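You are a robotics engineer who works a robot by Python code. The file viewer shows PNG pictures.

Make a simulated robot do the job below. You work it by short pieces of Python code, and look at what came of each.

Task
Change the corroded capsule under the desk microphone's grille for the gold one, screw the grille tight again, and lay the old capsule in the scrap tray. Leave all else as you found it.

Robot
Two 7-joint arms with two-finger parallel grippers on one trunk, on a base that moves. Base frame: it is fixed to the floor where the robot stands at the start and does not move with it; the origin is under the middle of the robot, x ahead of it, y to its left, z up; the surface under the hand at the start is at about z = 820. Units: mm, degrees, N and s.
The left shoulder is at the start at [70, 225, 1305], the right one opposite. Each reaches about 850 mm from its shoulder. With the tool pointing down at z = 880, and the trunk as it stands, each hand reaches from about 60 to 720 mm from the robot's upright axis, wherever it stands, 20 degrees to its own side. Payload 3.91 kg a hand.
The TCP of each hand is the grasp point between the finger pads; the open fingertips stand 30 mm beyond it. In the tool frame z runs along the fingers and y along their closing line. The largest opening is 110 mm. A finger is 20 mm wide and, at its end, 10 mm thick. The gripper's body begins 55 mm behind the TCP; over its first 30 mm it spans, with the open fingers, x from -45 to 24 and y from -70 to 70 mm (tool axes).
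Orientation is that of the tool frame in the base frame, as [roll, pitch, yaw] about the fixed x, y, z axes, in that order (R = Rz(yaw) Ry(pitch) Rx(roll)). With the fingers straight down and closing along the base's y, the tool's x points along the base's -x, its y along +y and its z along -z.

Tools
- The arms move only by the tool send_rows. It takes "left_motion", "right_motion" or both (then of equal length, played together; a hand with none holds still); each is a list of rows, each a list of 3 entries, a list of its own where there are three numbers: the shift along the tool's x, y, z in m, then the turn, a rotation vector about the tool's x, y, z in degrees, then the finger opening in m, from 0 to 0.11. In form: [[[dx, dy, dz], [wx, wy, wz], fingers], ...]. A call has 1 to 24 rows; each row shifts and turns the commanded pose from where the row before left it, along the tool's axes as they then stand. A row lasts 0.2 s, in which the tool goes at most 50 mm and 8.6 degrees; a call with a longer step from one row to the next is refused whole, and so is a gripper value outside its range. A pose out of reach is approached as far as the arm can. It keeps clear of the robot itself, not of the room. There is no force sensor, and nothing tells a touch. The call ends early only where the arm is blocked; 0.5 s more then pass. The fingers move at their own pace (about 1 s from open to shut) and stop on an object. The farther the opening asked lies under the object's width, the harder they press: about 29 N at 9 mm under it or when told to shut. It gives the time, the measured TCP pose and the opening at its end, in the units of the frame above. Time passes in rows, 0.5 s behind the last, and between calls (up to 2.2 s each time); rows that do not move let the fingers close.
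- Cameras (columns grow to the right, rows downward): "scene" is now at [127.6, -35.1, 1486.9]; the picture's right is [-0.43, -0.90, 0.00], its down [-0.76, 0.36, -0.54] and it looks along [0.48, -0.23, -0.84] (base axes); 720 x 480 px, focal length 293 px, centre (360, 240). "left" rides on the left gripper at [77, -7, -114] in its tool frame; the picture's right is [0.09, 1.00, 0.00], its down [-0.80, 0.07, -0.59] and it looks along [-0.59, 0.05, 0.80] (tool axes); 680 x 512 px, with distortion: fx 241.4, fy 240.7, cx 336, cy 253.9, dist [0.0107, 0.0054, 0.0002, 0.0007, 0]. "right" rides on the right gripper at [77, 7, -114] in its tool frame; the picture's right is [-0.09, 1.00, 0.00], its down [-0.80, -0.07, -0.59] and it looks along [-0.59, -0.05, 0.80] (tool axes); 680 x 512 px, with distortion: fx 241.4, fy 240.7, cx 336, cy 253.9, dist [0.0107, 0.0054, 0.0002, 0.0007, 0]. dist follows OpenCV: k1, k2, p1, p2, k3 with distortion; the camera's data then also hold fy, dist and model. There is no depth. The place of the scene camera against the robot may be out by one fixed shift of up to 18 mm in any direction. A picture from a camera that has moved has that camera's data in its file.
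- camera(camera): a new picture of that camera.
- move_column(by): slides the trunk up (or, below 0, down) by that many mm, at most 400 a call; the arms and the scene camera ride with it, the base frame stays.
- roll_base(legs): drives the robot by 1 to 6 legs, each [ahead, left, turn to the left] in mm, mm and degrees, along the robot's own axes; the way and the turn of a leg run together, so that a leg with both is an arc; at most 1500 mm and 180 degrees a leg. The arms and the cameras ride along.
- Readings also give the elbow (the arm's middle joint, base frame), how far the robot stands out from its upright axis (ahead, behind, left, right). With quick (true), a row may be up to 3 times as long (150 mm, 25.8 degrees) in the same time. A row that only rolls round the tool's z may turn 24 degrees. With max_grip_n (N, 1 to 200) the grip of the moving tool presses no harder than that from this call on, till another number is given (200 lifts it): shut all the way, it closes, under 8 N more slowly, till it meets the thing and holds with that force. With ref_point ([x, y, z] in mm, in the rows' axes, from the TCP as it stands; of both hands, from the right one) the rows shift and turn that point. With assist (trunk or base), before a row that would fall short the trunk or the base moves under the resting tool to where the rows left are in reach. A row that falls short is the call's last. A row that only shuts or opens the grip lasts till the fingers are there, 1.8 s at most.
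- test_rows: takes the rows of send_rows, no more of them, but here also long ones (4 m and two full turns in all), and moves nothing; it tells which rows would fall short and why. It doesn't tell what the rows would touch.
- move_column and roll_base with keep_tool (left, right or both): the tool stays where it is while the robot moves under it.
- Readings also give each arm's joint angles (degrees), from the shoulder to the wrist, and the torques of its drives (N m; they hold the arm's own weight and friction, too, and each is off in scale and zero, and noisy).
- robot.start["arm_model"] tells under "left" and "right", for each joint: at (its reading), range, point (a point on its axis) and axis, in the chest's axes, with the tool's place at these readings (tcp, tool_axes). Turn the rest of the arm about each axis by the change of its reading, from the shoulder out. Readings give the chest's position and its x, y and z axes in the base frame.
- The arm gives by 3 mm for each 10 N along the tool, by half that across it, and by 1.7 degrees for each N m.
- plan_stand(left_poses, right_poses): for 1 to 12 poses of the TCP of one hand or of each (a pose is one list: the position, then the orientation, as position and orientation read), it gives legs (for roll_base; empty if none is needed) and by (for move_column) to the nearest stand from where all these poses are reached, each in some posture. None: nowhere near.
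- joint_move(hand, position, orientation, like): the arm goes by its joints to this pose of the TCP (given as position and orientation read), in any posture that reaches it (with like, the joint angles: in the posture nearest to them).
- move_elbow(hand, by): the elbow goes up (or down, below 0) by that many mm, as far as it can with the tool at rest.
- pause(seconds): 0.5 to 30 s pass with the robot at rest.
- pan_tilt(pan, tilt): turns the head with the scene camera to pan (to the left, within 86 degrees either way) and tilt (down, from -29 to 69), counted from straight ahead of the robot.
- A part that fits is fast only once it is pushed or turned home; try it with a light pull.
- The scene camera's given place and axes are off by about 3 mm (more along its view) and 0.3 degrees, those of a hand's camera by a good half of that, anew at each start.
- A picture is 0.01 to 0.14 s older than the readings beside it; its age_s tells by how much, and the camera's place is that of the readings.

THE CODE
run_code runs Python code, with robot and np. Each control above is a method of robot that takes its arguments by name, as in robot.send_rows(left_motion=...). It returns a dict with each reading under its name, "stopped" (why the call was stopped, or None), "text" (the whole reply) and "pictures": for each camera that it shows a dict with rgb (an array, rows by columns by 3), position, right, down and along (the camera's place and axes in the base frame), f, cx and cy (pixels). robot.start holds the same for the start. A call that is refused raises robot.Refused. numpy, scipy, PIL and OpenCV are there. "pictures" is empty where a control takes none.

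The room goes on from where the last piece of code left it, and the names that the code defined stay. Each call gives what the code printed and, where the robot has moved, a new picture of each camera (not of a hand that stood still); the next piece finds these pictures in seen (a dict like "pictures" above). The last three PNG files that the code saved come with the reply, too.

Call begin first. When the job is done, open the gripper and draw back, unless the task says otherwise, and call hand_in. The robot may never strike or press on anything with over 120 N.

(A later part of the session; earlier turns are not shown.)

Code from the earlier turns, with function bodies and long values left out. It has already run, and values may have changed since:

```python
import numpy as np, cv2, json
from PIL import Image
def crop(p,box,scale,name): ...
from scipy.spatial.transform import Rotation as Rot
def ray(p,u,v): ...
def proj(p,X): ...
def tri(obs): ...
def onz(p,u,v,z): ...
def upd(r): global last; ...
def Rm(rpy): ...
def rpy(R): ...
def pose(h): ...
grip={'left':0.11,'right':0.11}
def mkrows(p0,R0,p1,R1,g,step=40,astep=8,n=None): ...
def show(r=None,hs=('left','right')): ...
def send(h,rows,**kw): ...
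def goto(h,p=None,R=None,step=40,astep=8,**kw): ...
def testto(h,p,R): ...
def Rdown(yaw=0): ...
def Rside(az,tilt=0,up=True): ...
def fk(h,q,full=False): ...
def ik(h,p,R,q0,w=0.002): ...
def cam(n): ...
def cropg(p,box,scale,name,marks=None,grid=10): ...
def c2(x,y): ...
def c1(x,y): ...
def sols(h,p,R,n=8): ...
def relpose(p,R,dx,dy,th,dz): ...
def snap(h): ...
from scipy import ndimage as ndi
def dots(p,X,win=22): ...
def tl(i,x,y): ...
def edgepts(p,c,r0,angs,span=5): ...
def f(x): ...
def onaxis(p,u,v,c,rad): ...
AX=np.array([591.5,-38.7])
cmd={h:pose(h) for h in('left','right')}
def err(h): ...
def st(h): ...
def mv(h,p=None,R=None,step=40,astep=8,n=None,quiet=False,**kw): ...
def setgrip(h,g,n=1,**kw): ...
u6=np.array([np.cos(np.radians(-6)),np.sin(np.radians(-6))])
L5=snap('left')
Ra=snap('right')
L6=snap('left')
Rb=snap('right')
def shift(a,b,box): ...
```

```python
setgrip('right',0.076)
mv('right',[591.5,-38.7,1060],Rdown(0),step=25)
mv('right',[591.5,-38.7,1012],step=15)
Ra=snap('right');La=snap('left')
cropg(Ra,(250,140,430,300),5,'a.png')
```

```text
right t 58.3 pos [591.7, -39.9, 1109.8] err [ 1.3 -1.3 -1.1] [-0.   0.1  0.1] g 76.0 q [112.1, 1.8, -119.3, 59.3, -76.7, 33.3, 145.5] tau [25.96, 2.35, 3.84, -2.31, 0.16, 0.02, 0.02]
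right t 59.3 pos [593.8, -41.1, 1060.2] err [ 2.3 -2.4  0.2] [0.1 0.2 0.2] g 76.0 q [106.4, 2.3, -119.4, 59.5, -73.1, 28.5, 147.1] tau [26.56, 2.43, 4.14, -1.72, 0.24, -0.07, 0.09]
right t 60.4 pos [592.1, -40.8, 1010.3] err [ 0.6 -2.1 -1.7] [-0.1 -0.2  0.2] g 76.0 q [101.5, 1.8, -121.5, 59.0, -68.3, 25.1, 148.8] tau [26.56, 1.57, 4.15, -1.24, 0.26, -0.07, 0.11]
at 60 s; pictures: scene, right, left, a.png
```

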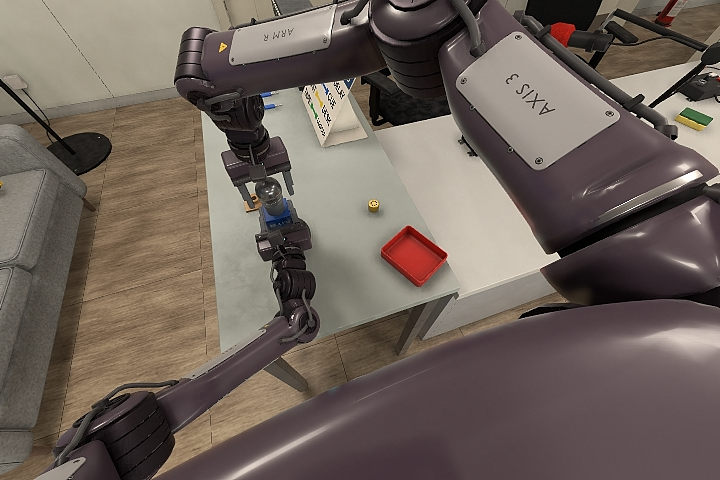

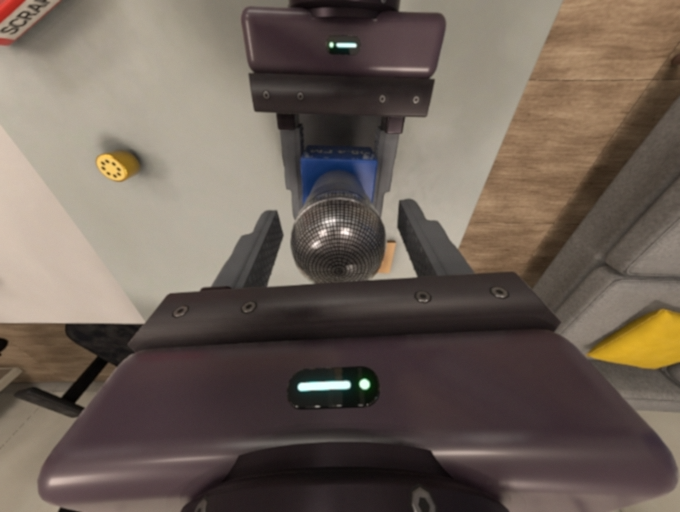

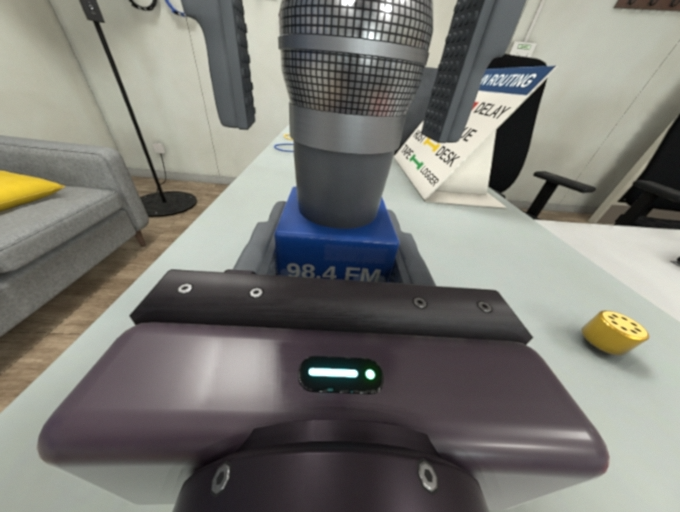

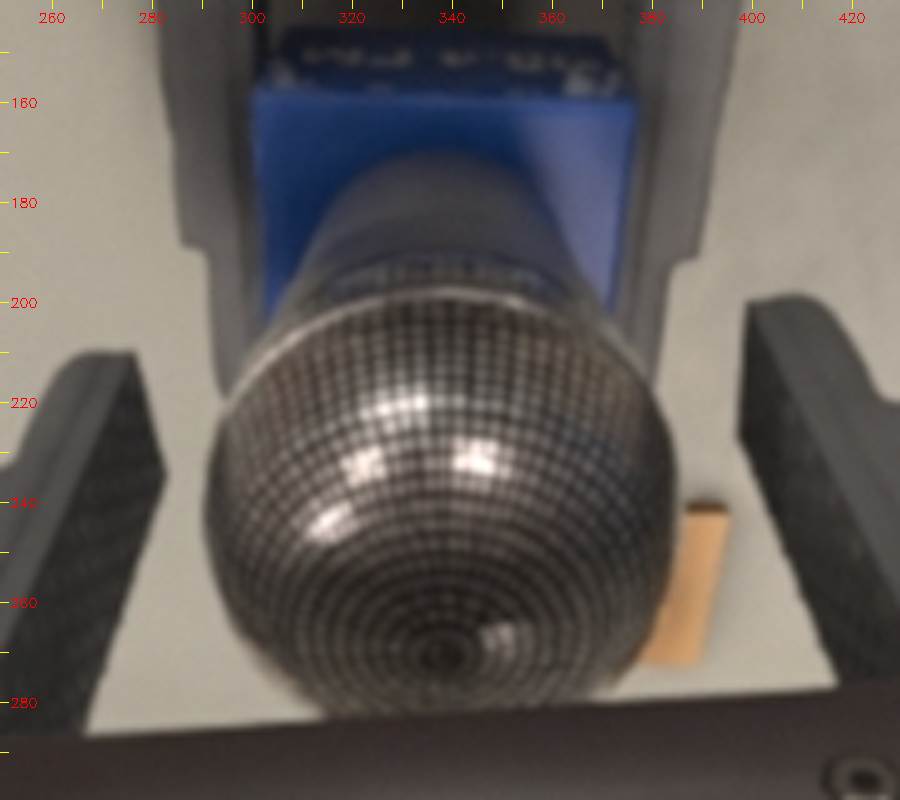

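```python
yawR=0
def spin(dyaw,dz=0,rate=12,h='right',quiet=False,**kw):
    global yawR
    n=max(1,int(np.ceil(abs(dyaw)/rate)))
    rows=[[[0,0,-dz/n/1000],[0,0,-dyaw/n],grip[h]]]*n
    r=send(h,rows,**kw)
    p,R=cmd[h];cmd[h]=(p-R[:,2]*dz,R@Rot.from_euler('z',-dyaw,degrees=True).as_matrix());yawR+=dyaw
    if r['stopped'] or 'out of reach' in r['text'] or 'short' in r['text']: print('!!',r['text'][-400:])
    if not quiet: st(h)
    return r
def camtcp(p): return p['position']-cmd['right'][1]@np.array([77,7,-114.])
V=[Ra];VL=[La];print(camtcp(Ra).round(1))
for i in range(3):
    spin(90,rate=20);V.append(snap('right'));VL.append(snap('left'));print(camtcp(V[-1]).round(1))
Image.fromarray(np.hstack([cv2.resize(p['rgb'][185:290,280:400],None,fx=4,fy=4,interpolation=cv2.INTER_CUBIC) for p in V])).save('a.png')
Image.fromarray(np.hstack([p['rgb'][0:260,160:560] for p in VL])).save('b.png')
```

```text
[ 591.8  -40.1 1009.3]
right t 61.8 pos [592.5, -41.0, 1010.3] err [ 1.  -2.3 -1.7] [0.3 0.1 0.2] g 76.0 q [105.0, 0.6, -128.2, 61.4, -62.0, 30.7, 63.4] tau [26.71, 2.0, 3.79, -1.92, 0.2, -0.06, 0.11]
[ 591.9  -39.3 1007.6]
right t 63.3 pos [591.9, -40.9, 1010.5] err [ 0.4 -2.2 -1.5] [0.1 0.  0.3] g 76.0 q [105.6, 0.5, -128.4, 61.8, -61.9, 31.0, -26.3] tau [26.89, 1.14, 3.55, -2.39, 0.1, -0.12, 0.11]
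[ 591.5  -39.8 1009.6]
right t 64.9 pos [592.2, -40.8, 1010.2] err [ 0.7 -2.1 -1.8] [ 0.  -0.2  0.1] g 76.0 q [106.4, 0.1, -130.7, 62.6, -59.3, 32.2, -114.5] tau [27.19, 2.01, 3.8, -2.24, 0.07, -0.05, 0.08]
[ 591.1  -40.6 1008.7]
at 65 s; pictures: scene, right, left, a.png, b.png
```

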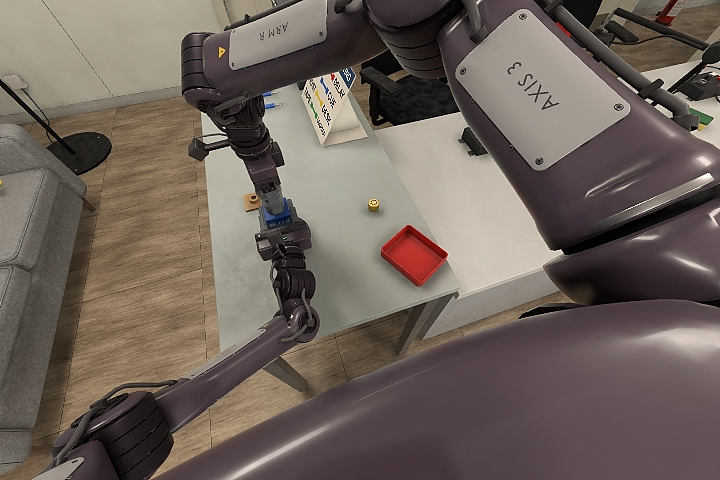

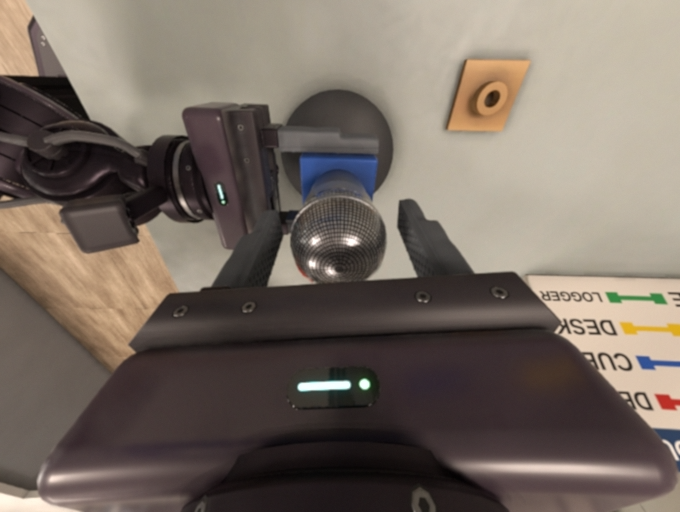

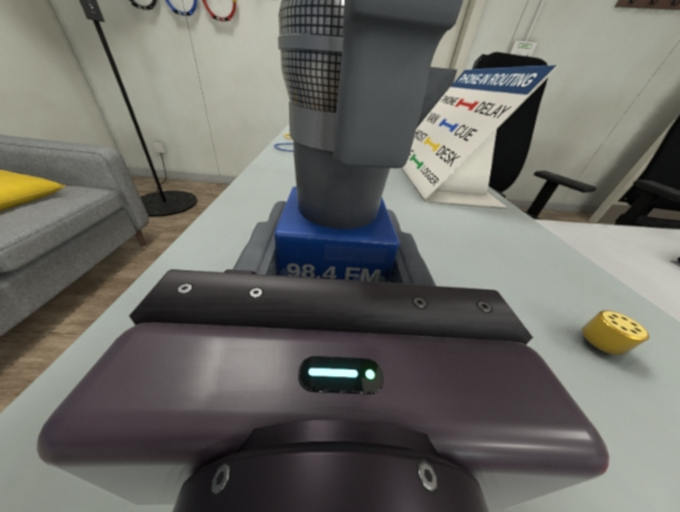

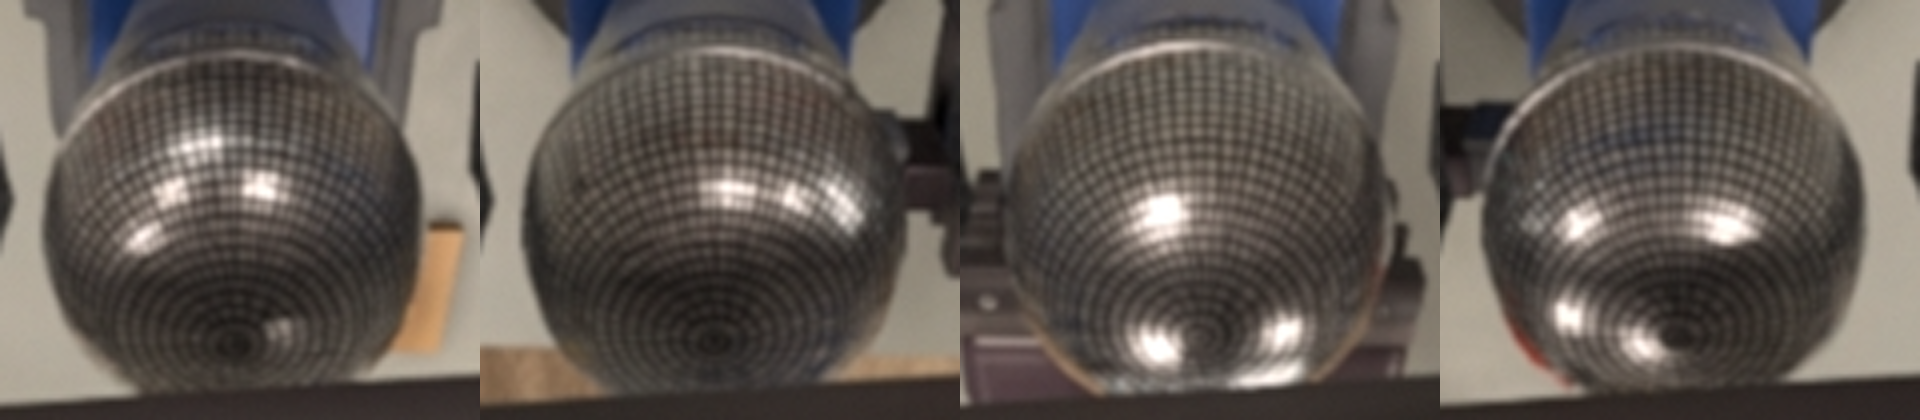

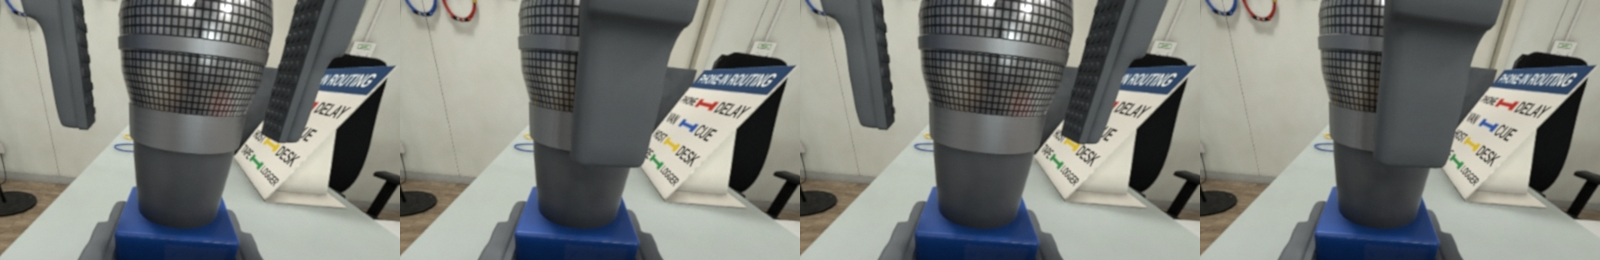

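```python
AXR=np.array([592.0,-38.8])
spin(-276,rate=22)
mv('right',[*AXR,1012],n=1)
setgrip('right',0.0)
st('left')
Ra=snap('right');La=snap('left')
spin(30,rate=5);st('left')
Rb=snap('right');Lb=snap('left')
Image.fromarray(np.hstack([cv2.resize(p['rgb'][0:280,220:500],None,fx=3,fy=3,interpolation=cv2.INTER_CUBIC) for p in (La,Lb)])).save('a.png')
Image.fromarray(np.hstack([cv2.resize(p['rgb'][140:290,260:420],None,fx=5,fy=5,interpolation=cv2.INTER_CUBIC) for p in (Ra,Rb)])).save('b.png')
```

```text
right t 68.1 pos [591.8, -40.8, 1011.1] err [ 0.3 -2.1 -0.9] [ 0.07 -0.31 -0.3 ] g 76.0 q [96.8, 3.5, -111.8, 55.5, -75.5, 17.3, 149.5] tau [26.35, 0.75, 3.91, -0.74, 0.04, 0.09, 0.01]
right t 68.3 pos [591.9, -40.5, 1010.8] err [-0.1 -1.7 -1.2] [ 0.08 -0.21 -0.2 ] g 76.0 q [96.8, 3.4, -111.8, 55.5, -75.5, 17.3, 149.3] tau [26.93, 0.9, 4.28, -0.87, 0.23, 0.02, -0.03]
right t 69.5 pos [593.3, -40.6, 1009.8] err [ 1.3 -1.8 -2.2] [ 0.09 -0.11  0.  ] g 52.9 q [96.8, 3.2, -111.9, 55.2, -75.6, 17.5, 149.0] tau [28.4, 0.91, 4.22, -1.28, 0.37, -0.28, 0.12]
left t 69.5 pos [592.9, -39.7, 921.5] err [ 0.6  0.7 -1.5] [ 0.03 -0.1  -0.4 ] g 56.0 q [32.6, 4.3, -89.3, 59.2, 64.2, -21.5, -138.3] tau [14.13, -8.07, 5.73, 7.27, 1.43, 0.96, -0.17]
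right t 71.3 pos [593.3, -40.7, 1009.9] err [ 1.3 -1.9 -2.1] [ 0.17 -0.14  0.1 ] g 52.9 q [100.6, 2.4, -118.9, 58.0, -70.5, 23.6, 123.1] tau [28.23, 1.69, 4.23, -2.01, 0.45, -0.29, 0.08]
left t 71.3 pos [592.8, -39.7, 921.5] err [ 0.5  0.7 -1.5] [0. 0. 0.] g 55.8 q [32.8, 4.6, -89.2, 60.2, 64.5, -22.0, -139.0] tau [14.42, -7.68, 6.55, 5.83, 1.37, 1.26, -0.11]
at 71 s; pictures: scene, right, left, a.png, b.png
```

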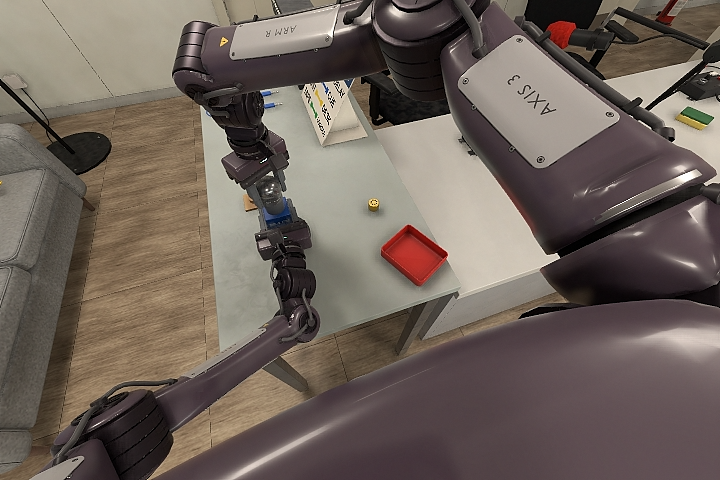

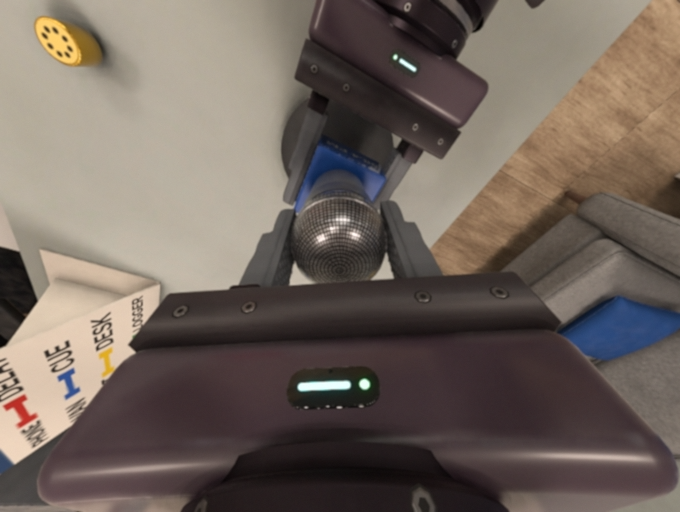

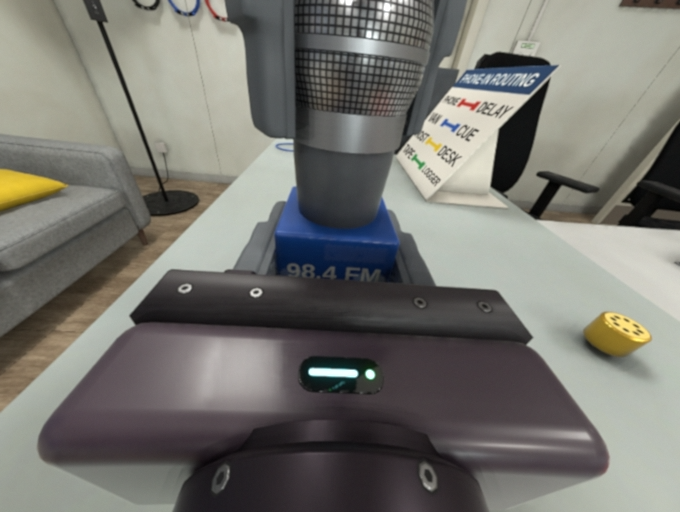

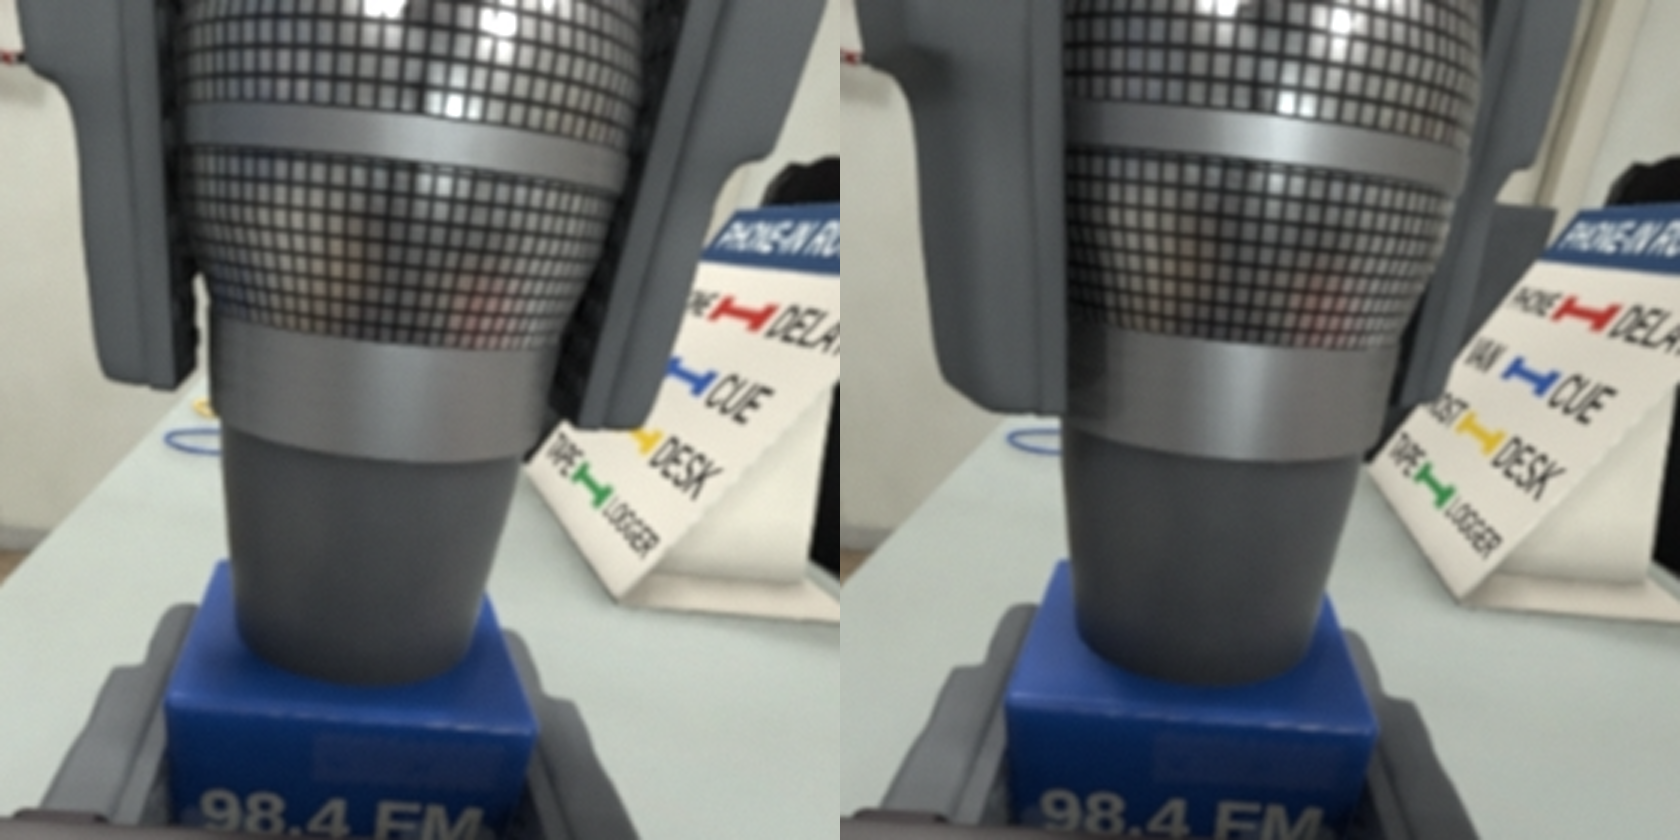

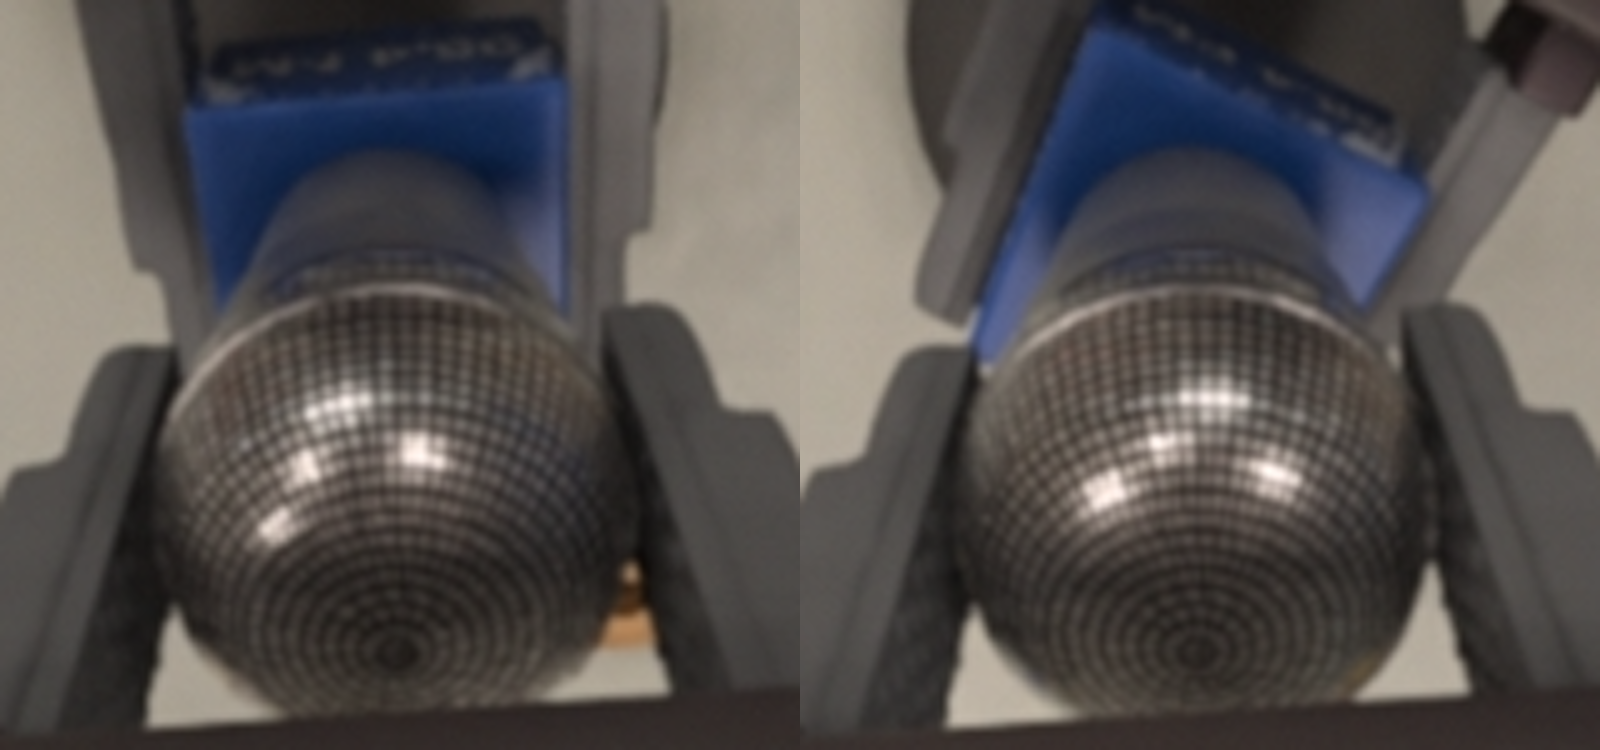

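```python
Ltight=La
def prof(p,c0=335,c1=350,r0=20,r1=200):
    return p['rgb'][r0:r1,c0:c1].astype(float).mean((1,2))
def edge(p,lo,hi,sign,c0=335,c1=350):
    v=prof(p,c0,c1,0,280);g=sign*np.gradient(ndi.gaussian_filter1d(v,0.7));k=lo+np.argmax(g[lo:hi])
    a,b,c=g[k-1:k+2];return round(float(k+0.5*(a-c)/(a-2*b+c)),2)
def zat(row,rad=23.5,col=342): return onaxis(L6,col,row,AX+[0,-1],rad)[2]
e=edge(Ltight,140,165,-1);print('tight',e,zat(e));e=edge(Lb,140,165,-1);print(e,zat(e))
spin(150,dz=0.8,rate=8);st('left')
Lb=snap('left');e=edge(Lb,125,165,-1);print(e,zat(e))
Image.fromarray(np.hstack([cv2.resize(p['rgb'][0:280,220:500],None,fx=3,fy=3,interpolation=cv2.INTER_CUBIC) for p in (Ltight,Lb)])).save('a.png')
```

```text
tight 152.01 976.9
151.79 977.0
right t 75.4 pos [593.2, -40.7, 1010.3] err [ 1.2 -1.9 -2.5] [-0.11 -0.09 -0.3 ] g 52.9 q [105.3, 0.2, -129.0, 61.5, -61.4, 31.1, -19.6] tau [27.78, 2.19, 3.06, -2.46, 0.21, -0.17, -0.03]
left t 75.4 pos [592.8, -39.7, 921.5] err [ 0.5  0.7 -1.5] [ 0.03 -0.1  -0.1 ] g 55.9 q [32.5, 4.2, -89.0, 59.2, 64.4, -21.5, -138.7] tau [14.21, -7.14, 5.63, 7.73, 1.22, 0.94, -0.22]
150.14 977.5
at 75 s; pictures: scene, right, left, a.png
```

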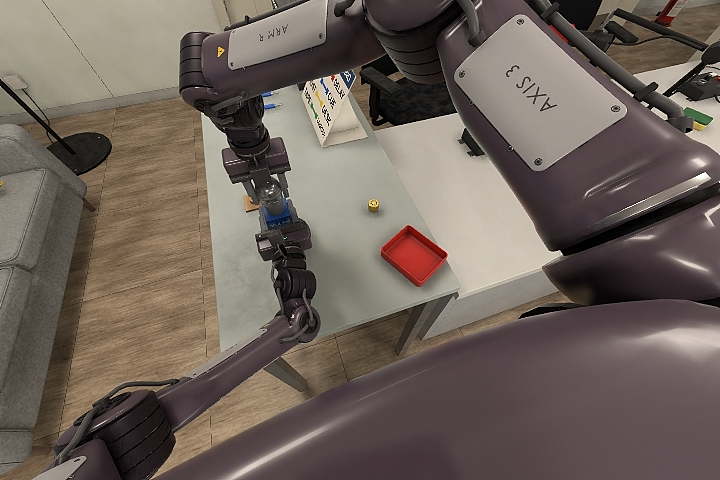

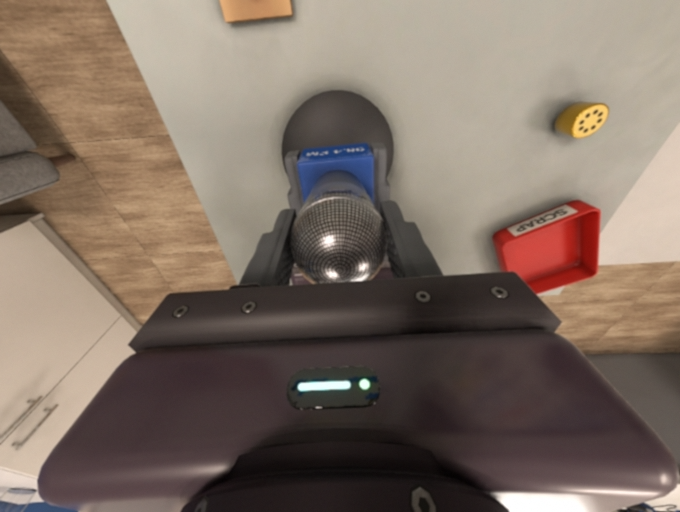

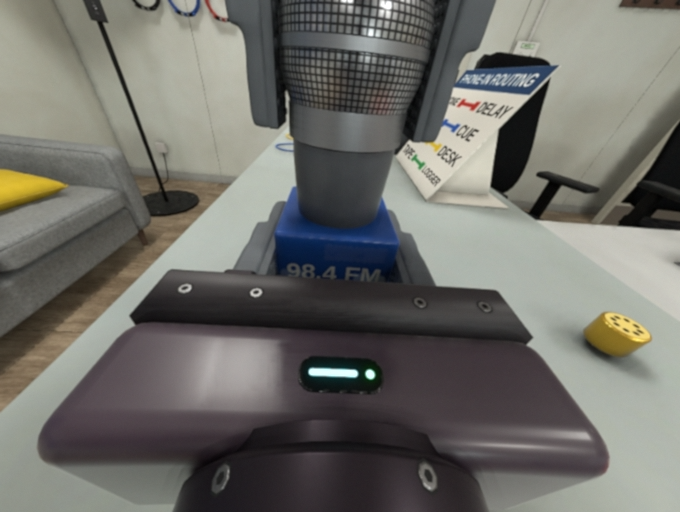

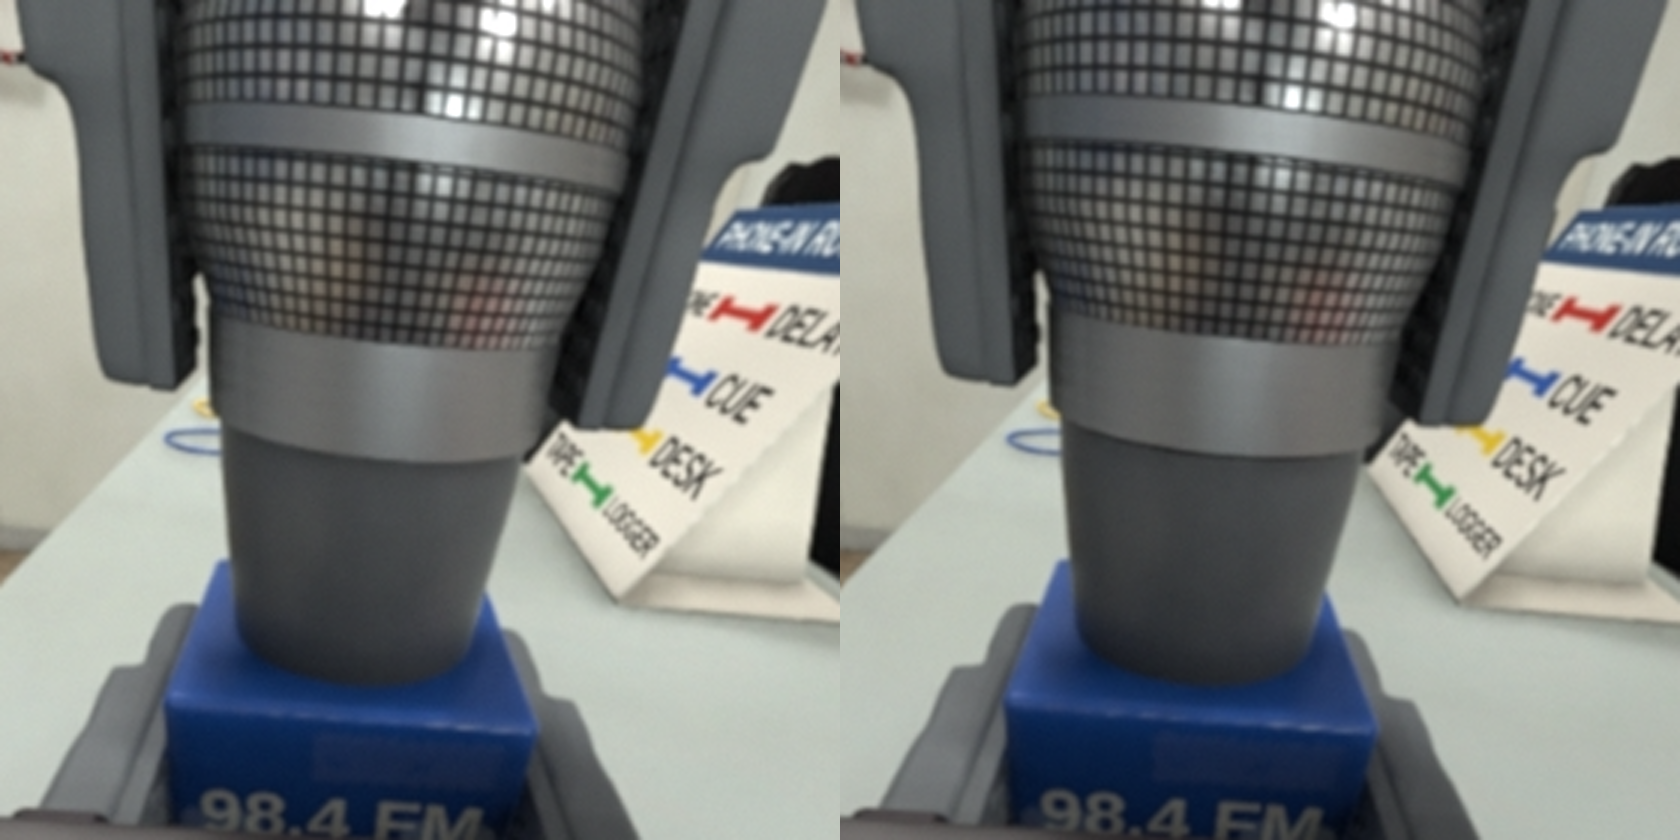

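```python
turned=180
spin(135,dz=0.5,rate=10);turned+=135
def coll(tag=''):
    p=snap('left');e=edge(p,100,165,-1);print(tag,'collar edge row',e,'z',zat(e));return p
La=coll('before pull')
spin(0,dz=2.0);upd(robot.pause(seconds=0.5));st('right');st('left')
Lb=coll('pull')
Image.fromarray(np.hstack([cv2.resize(p['rgb'][0:280,220:500],None,fx=3,fy=3,interpolation=cv2.INTER_CUBIC) for p in (La,Lb)])).save('a.png')
```

```text
right t 78.5 pos [592.4, -41.0, 1011.2] err [ 0.4 -2.2 -2.1] [-0.   0.  -0.1] g 52.9 q [108.0, -1.0, -133.4, 63.2, -56.7, 34.6, -151.2] tau [26.21, 1.83, 2.86, -2.39, 0.42, -0.17, -0.01]
before pull collar edge row 149.27 z 977.8
right t 78.8 pos [592.4, -41.0, 1011.2] err [ 0.4 -2.2 -4.1] [-0.   0.  -0.1] g 52.9 q [108.0, -0.9, -133.4, 63.4, -56.8, 34.6, -151.1] tau [29.04, 2.71, 3.74, -3.37, 0.08, -0.15, 0.13]
right t 79.3 pos [592.4, -41.0, 1011.2] err [ 0.4 -2.2 -4.1] [-0.   0.  -0.2] g 52.9 q [108.0, -0.9, -133.3, 63.5, -56.8, 34.5, -151.0] tau [28.72, 3.01, 3.75, -3.52, 0.22, -0.16, 0.09]
left t 79.3 pos [592.9, -39.7, 921.5] err [ 0.6  0.7 -1.5] [-0.  -0.  -0.1] g 55.9 q [32.7, 4.7, -89.0, 60.5, 64.4, -22.0, -139.3] tau [14.67, -6.7, 5.95, 7.51, 0.97, 1.09, -0.1]
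pull collar edge row 149.25 z 977.8
at 79 s; pictures: scene, right, left, a.png
```

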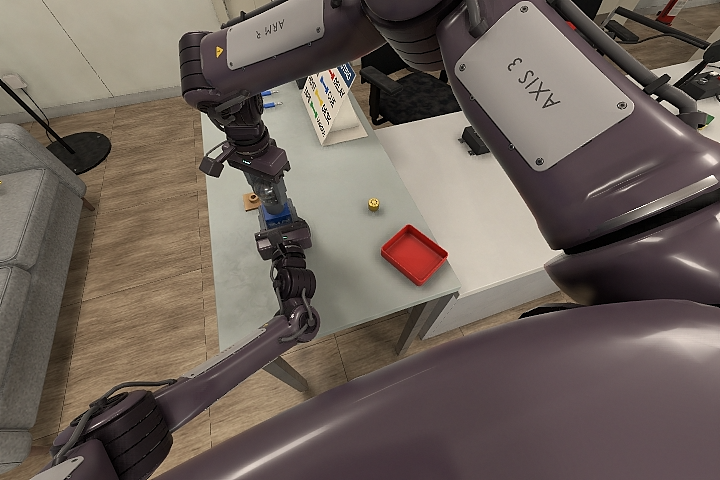

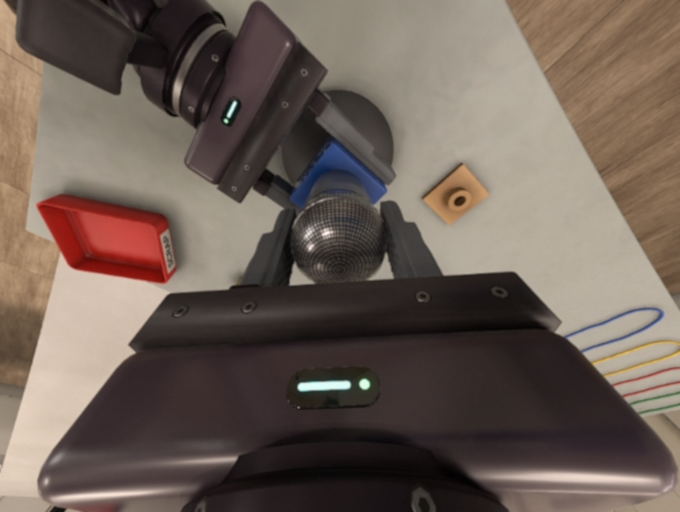

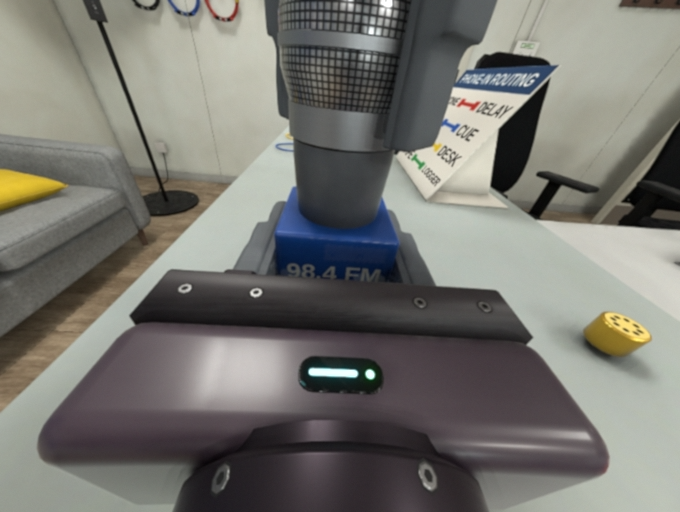

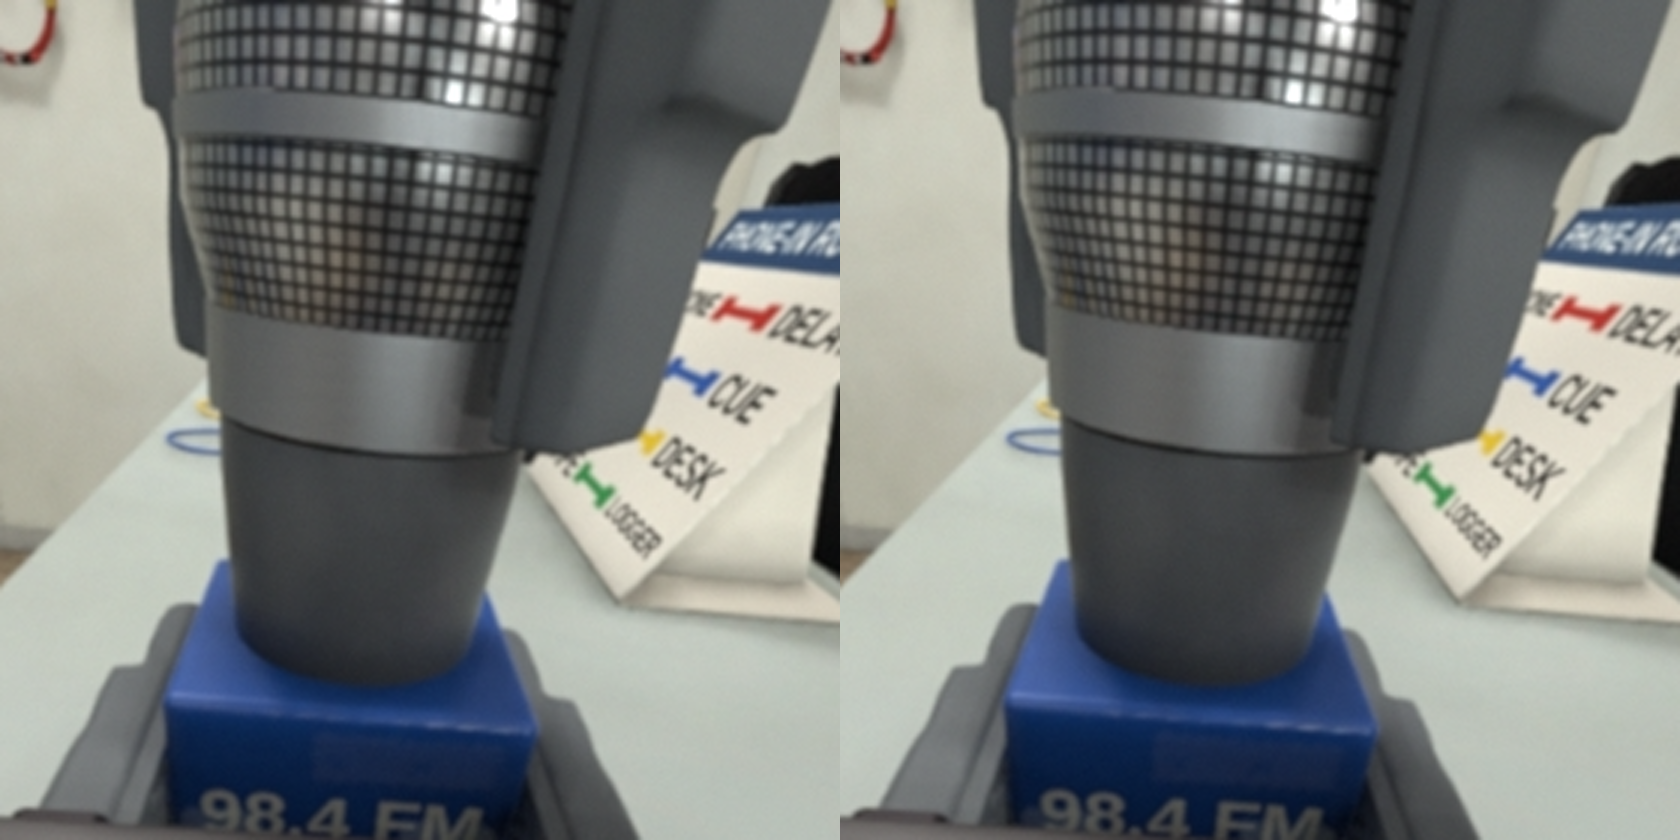

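```python
spin(0,dz=-2.0)
setgrip('right',0.072)
spin(-315,rate=22)
setgrip('right',0.0)
La=coll('regrip')
spin(0,dz=1.2)
pics=[]
for i in range(7):
    spin(45,dz=0.18,rate=9);turned+=45
    p=coll(turned);pics.append(p)
    if i>=2 and i<=4 and zat(edge(p,100,165,-1))>977+turned/360*1.4+0.8: break
Image.fromarray(np.hstack([cv2.resize(p['rgb'][0:200,280:440],None,fx=1.6,fy=1.6,interpolation=cv2.INTER_CUBIC) for p in pics])).save('a.png')
```

```text
right t 79.7 pos [592.4, -41.0, 1011.2] err [ 0.4 -2.2 -2.1] [-0.   0.  -0.2] g 52.9 q [108.0, -0.9, -133.3, 63.4, -56.8, 34.5, -151.0] tau [27.61, 1.96, 3.02, -3.57, 0.27, -0.19, 0.01]
right t 80.6 pos [592.9, -39.6, 1010.8] err [ 0.9 -0.8 -2.5] [ 0.08  0.06 -0.2 ] g 71.8 q [107.9, -1.0, -133.4, 63.2, -56.7, 34.6, -151.1] tau [26.75, 2.56, 3.46, -2.35, 0.16, -0.05, 0.09]
right t 84.0 pos [593.1, -39.5, 1011.3] err [ 1.1 -0.7 -2. ] [-0.12 -0.19 -0.3 ] g 71.8 q [96.4, 3.2, -110.6, 54.7, -76.7, 16.4, 148.6] tau [26.4, 0.3, 4.37, -0.85, 0.06, -0.07, 0.06]
right t 85.4 pos [591.6, -40.4, 1011.5] err [-0.4 -1.6 -1.8] [ 0.18 -0.22 -0.3 ] g 51.1 q [96.3, 3.6, -110.4, 55.0, -76.6, 16.3, 148.6] tau [28.15, 1.32, 4.18, -1.15, 0.38, -0.33, 0.06]
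regrip collar edge row 149.27 z 977.8
right t 85.9 pos [591.6, -40.4, 1011.5] err [-0.4 -1.6 -3. ] [ 0.18 -0.22 -0.2 ] g 51.1 q [96.3, 3.6, -110.4, 55.0, -76.6, 16.3, 148.5] tau [30.57, 2.05, 5.19, -1.31, 0.37, -0.34, 0.06]
right t 87.3 pos [591.5, -40.2, 1011.7] err [-0.5 -1.4 -3. ] [ 0.28 -0.03  0.  ] g 51.1 q [101.6, 2.2, -120.7, 58.8, -68.9, 25.2, 109.3] tau [30.09, 1.56, 4.32, -1.99, 0.27, -0.26, 0.07]
360 collar edge row 149.05 z 977.9
right t 88.6 pos [591.4, -40.1, 1011.8] err [-0.6 -1.3 -3.1] [ 0.13  0.29 -0.3 ] g 51.1 q [105.5, 0.3, -128.8, 61.4, -61.6, 31.6, 70.2] tau [27.53, 1.84, 3.13, -2.27, 0.02, -0.19, -0.04]
405 collar edge row 146.73 z 978.7
right t 89.9 pos [591.2, -40.1, 1011.9] err [-0.8 -1.3 -3.1] [ 0.08  0.06 -0.1 ] g 51.1 q [105.5, 0.0, -129.5, 61.6, -61.0, 31.7, 25.4] tau [26.72, 2.67, 3.38, -1.9, 0.04, -0.09, -0.04]
450 collar edge row 148.44 z 978.1
right t 91.3 pos [591.1, -40.2, 1012.0] err [-0.9 -1.4 -3.2] [-0.09  0.11 -0.1 ] g 51.1 q [106.2, -0.3, -130.1, 61.8, -60.6, 32.3, -19.0] tau [27.88, 2.48, 4.27, -2.84, 1.19, -0.27, 0.09]
495 collar edge row 147.95 z 978.3
right t 92.7 pos [591.9, -39.9, 1012.2] err [-0.1 -1.1 -3.2] [-0.03 -0.28  0.1 ] g 51.1 q [104.9, 0.3, -128.3, 61.3, -62.0, 30.5, -65.4] tau [28.24, 1.44, 4.16, -3.15, 0.77, -0.05, -0.01]
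540 collar edge row 147.51 z 978.4
right t 94.0 pos [592.1, -39.9, 1012.3] err [ 0.1 -1.1 -3.3] [ 0.19 -0.12 -0.  ] g 51.1 q [105.9, 0.1, -129.7, 62.0, -60.6, 31.7, -109.2] tau [27.9, 1.55, 3.43, -2.74, 0.46, -0.18, -0.02]
585 collar edge row 146.6 z 978.7
right t 95.3 pos [592.3, -39.9, 1012.4] err [ 0.3 -1.1 -3.4] [ 0.08  0.06 -0.4 ] g 51.1 q [107.1, -0.8, -133.0, 62.9, -57.0, 33.9, -151.3] tau [27.68, 1.77, 3.18, -2.7, 0.4, -0.09, -0.02]
630 collar edge row 146.86 z 978.6
at 95 s; pictures: scene, left, a.png
```

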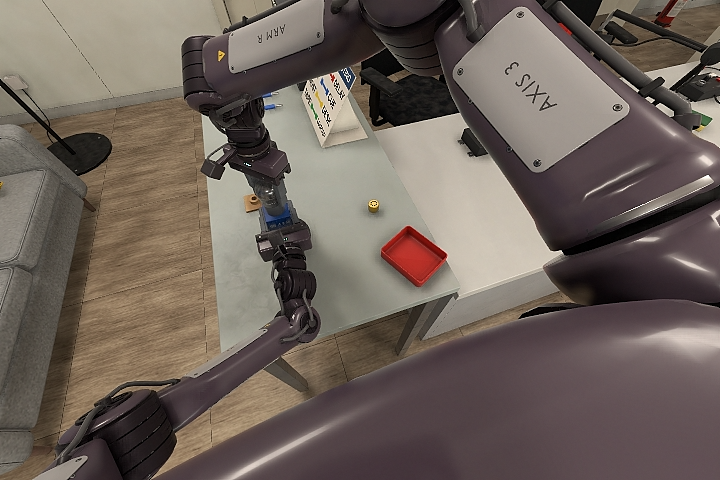

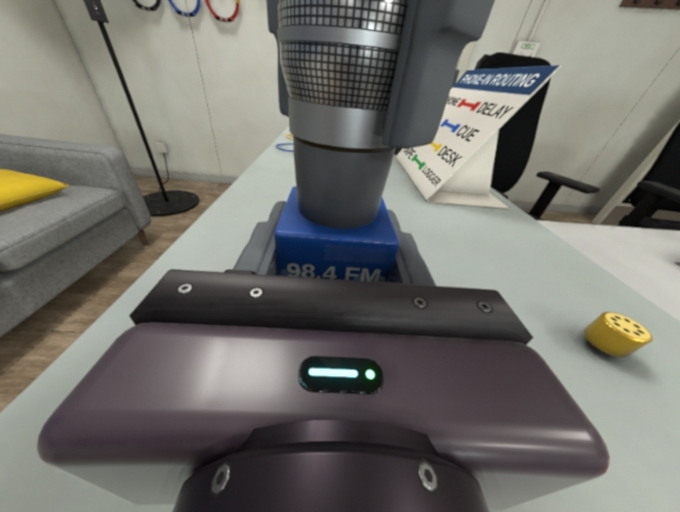

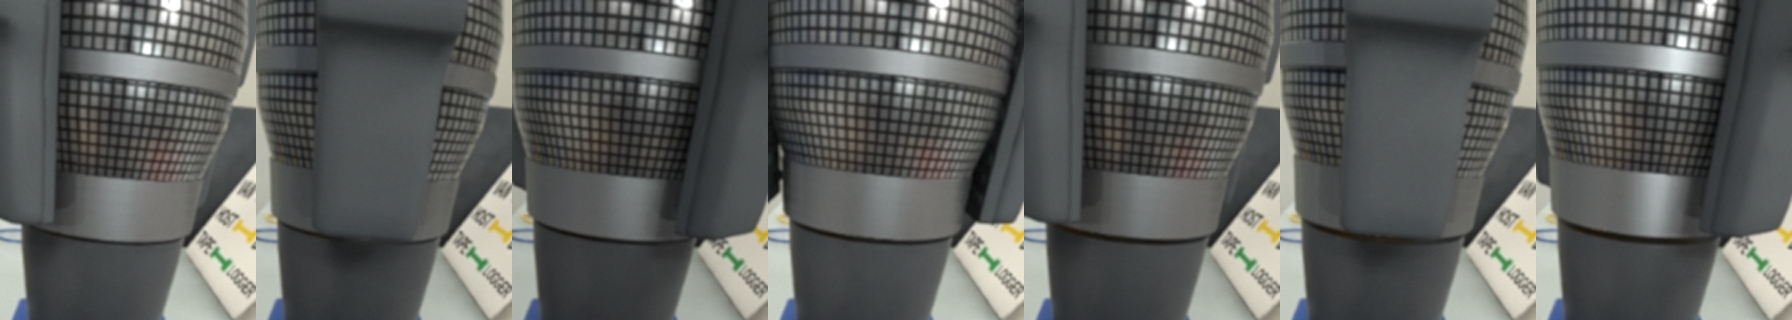

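```python
spin(0,dz=1.5);upd(robot.pause(seconds=0.5));st('right')
Lb=coll('pull')
```

```text
right t 95.6 pos [592.3, -39.9, 1012.4] err [ 0.3 -1.1 -4.9] [ 0.08  0.06 -0.4 ] g 51.1 q [107.1, -0.8, -132.9, 63.0, -57.0, 33.8, -151.2] tau [29.31, 2.64, 4.01, -3.16, 0.22, -0.16, 0.11]
right t 96.1 pos [592.3, -39.9, 1012.4] err [ 0.3 -1.1 -4.9] [ 0.08  0.06 -0.5 ] g 51.1 q [107.1, -0.7, -132.9, 63.0, -57.0, 33.8, -151.1] tau [29.23, 2.72, 3.87, -3.63, 0.24, -0.2, 0.11]
pull collar edge row 146.76 z 978.6
at 96 s; pictures: scene
```

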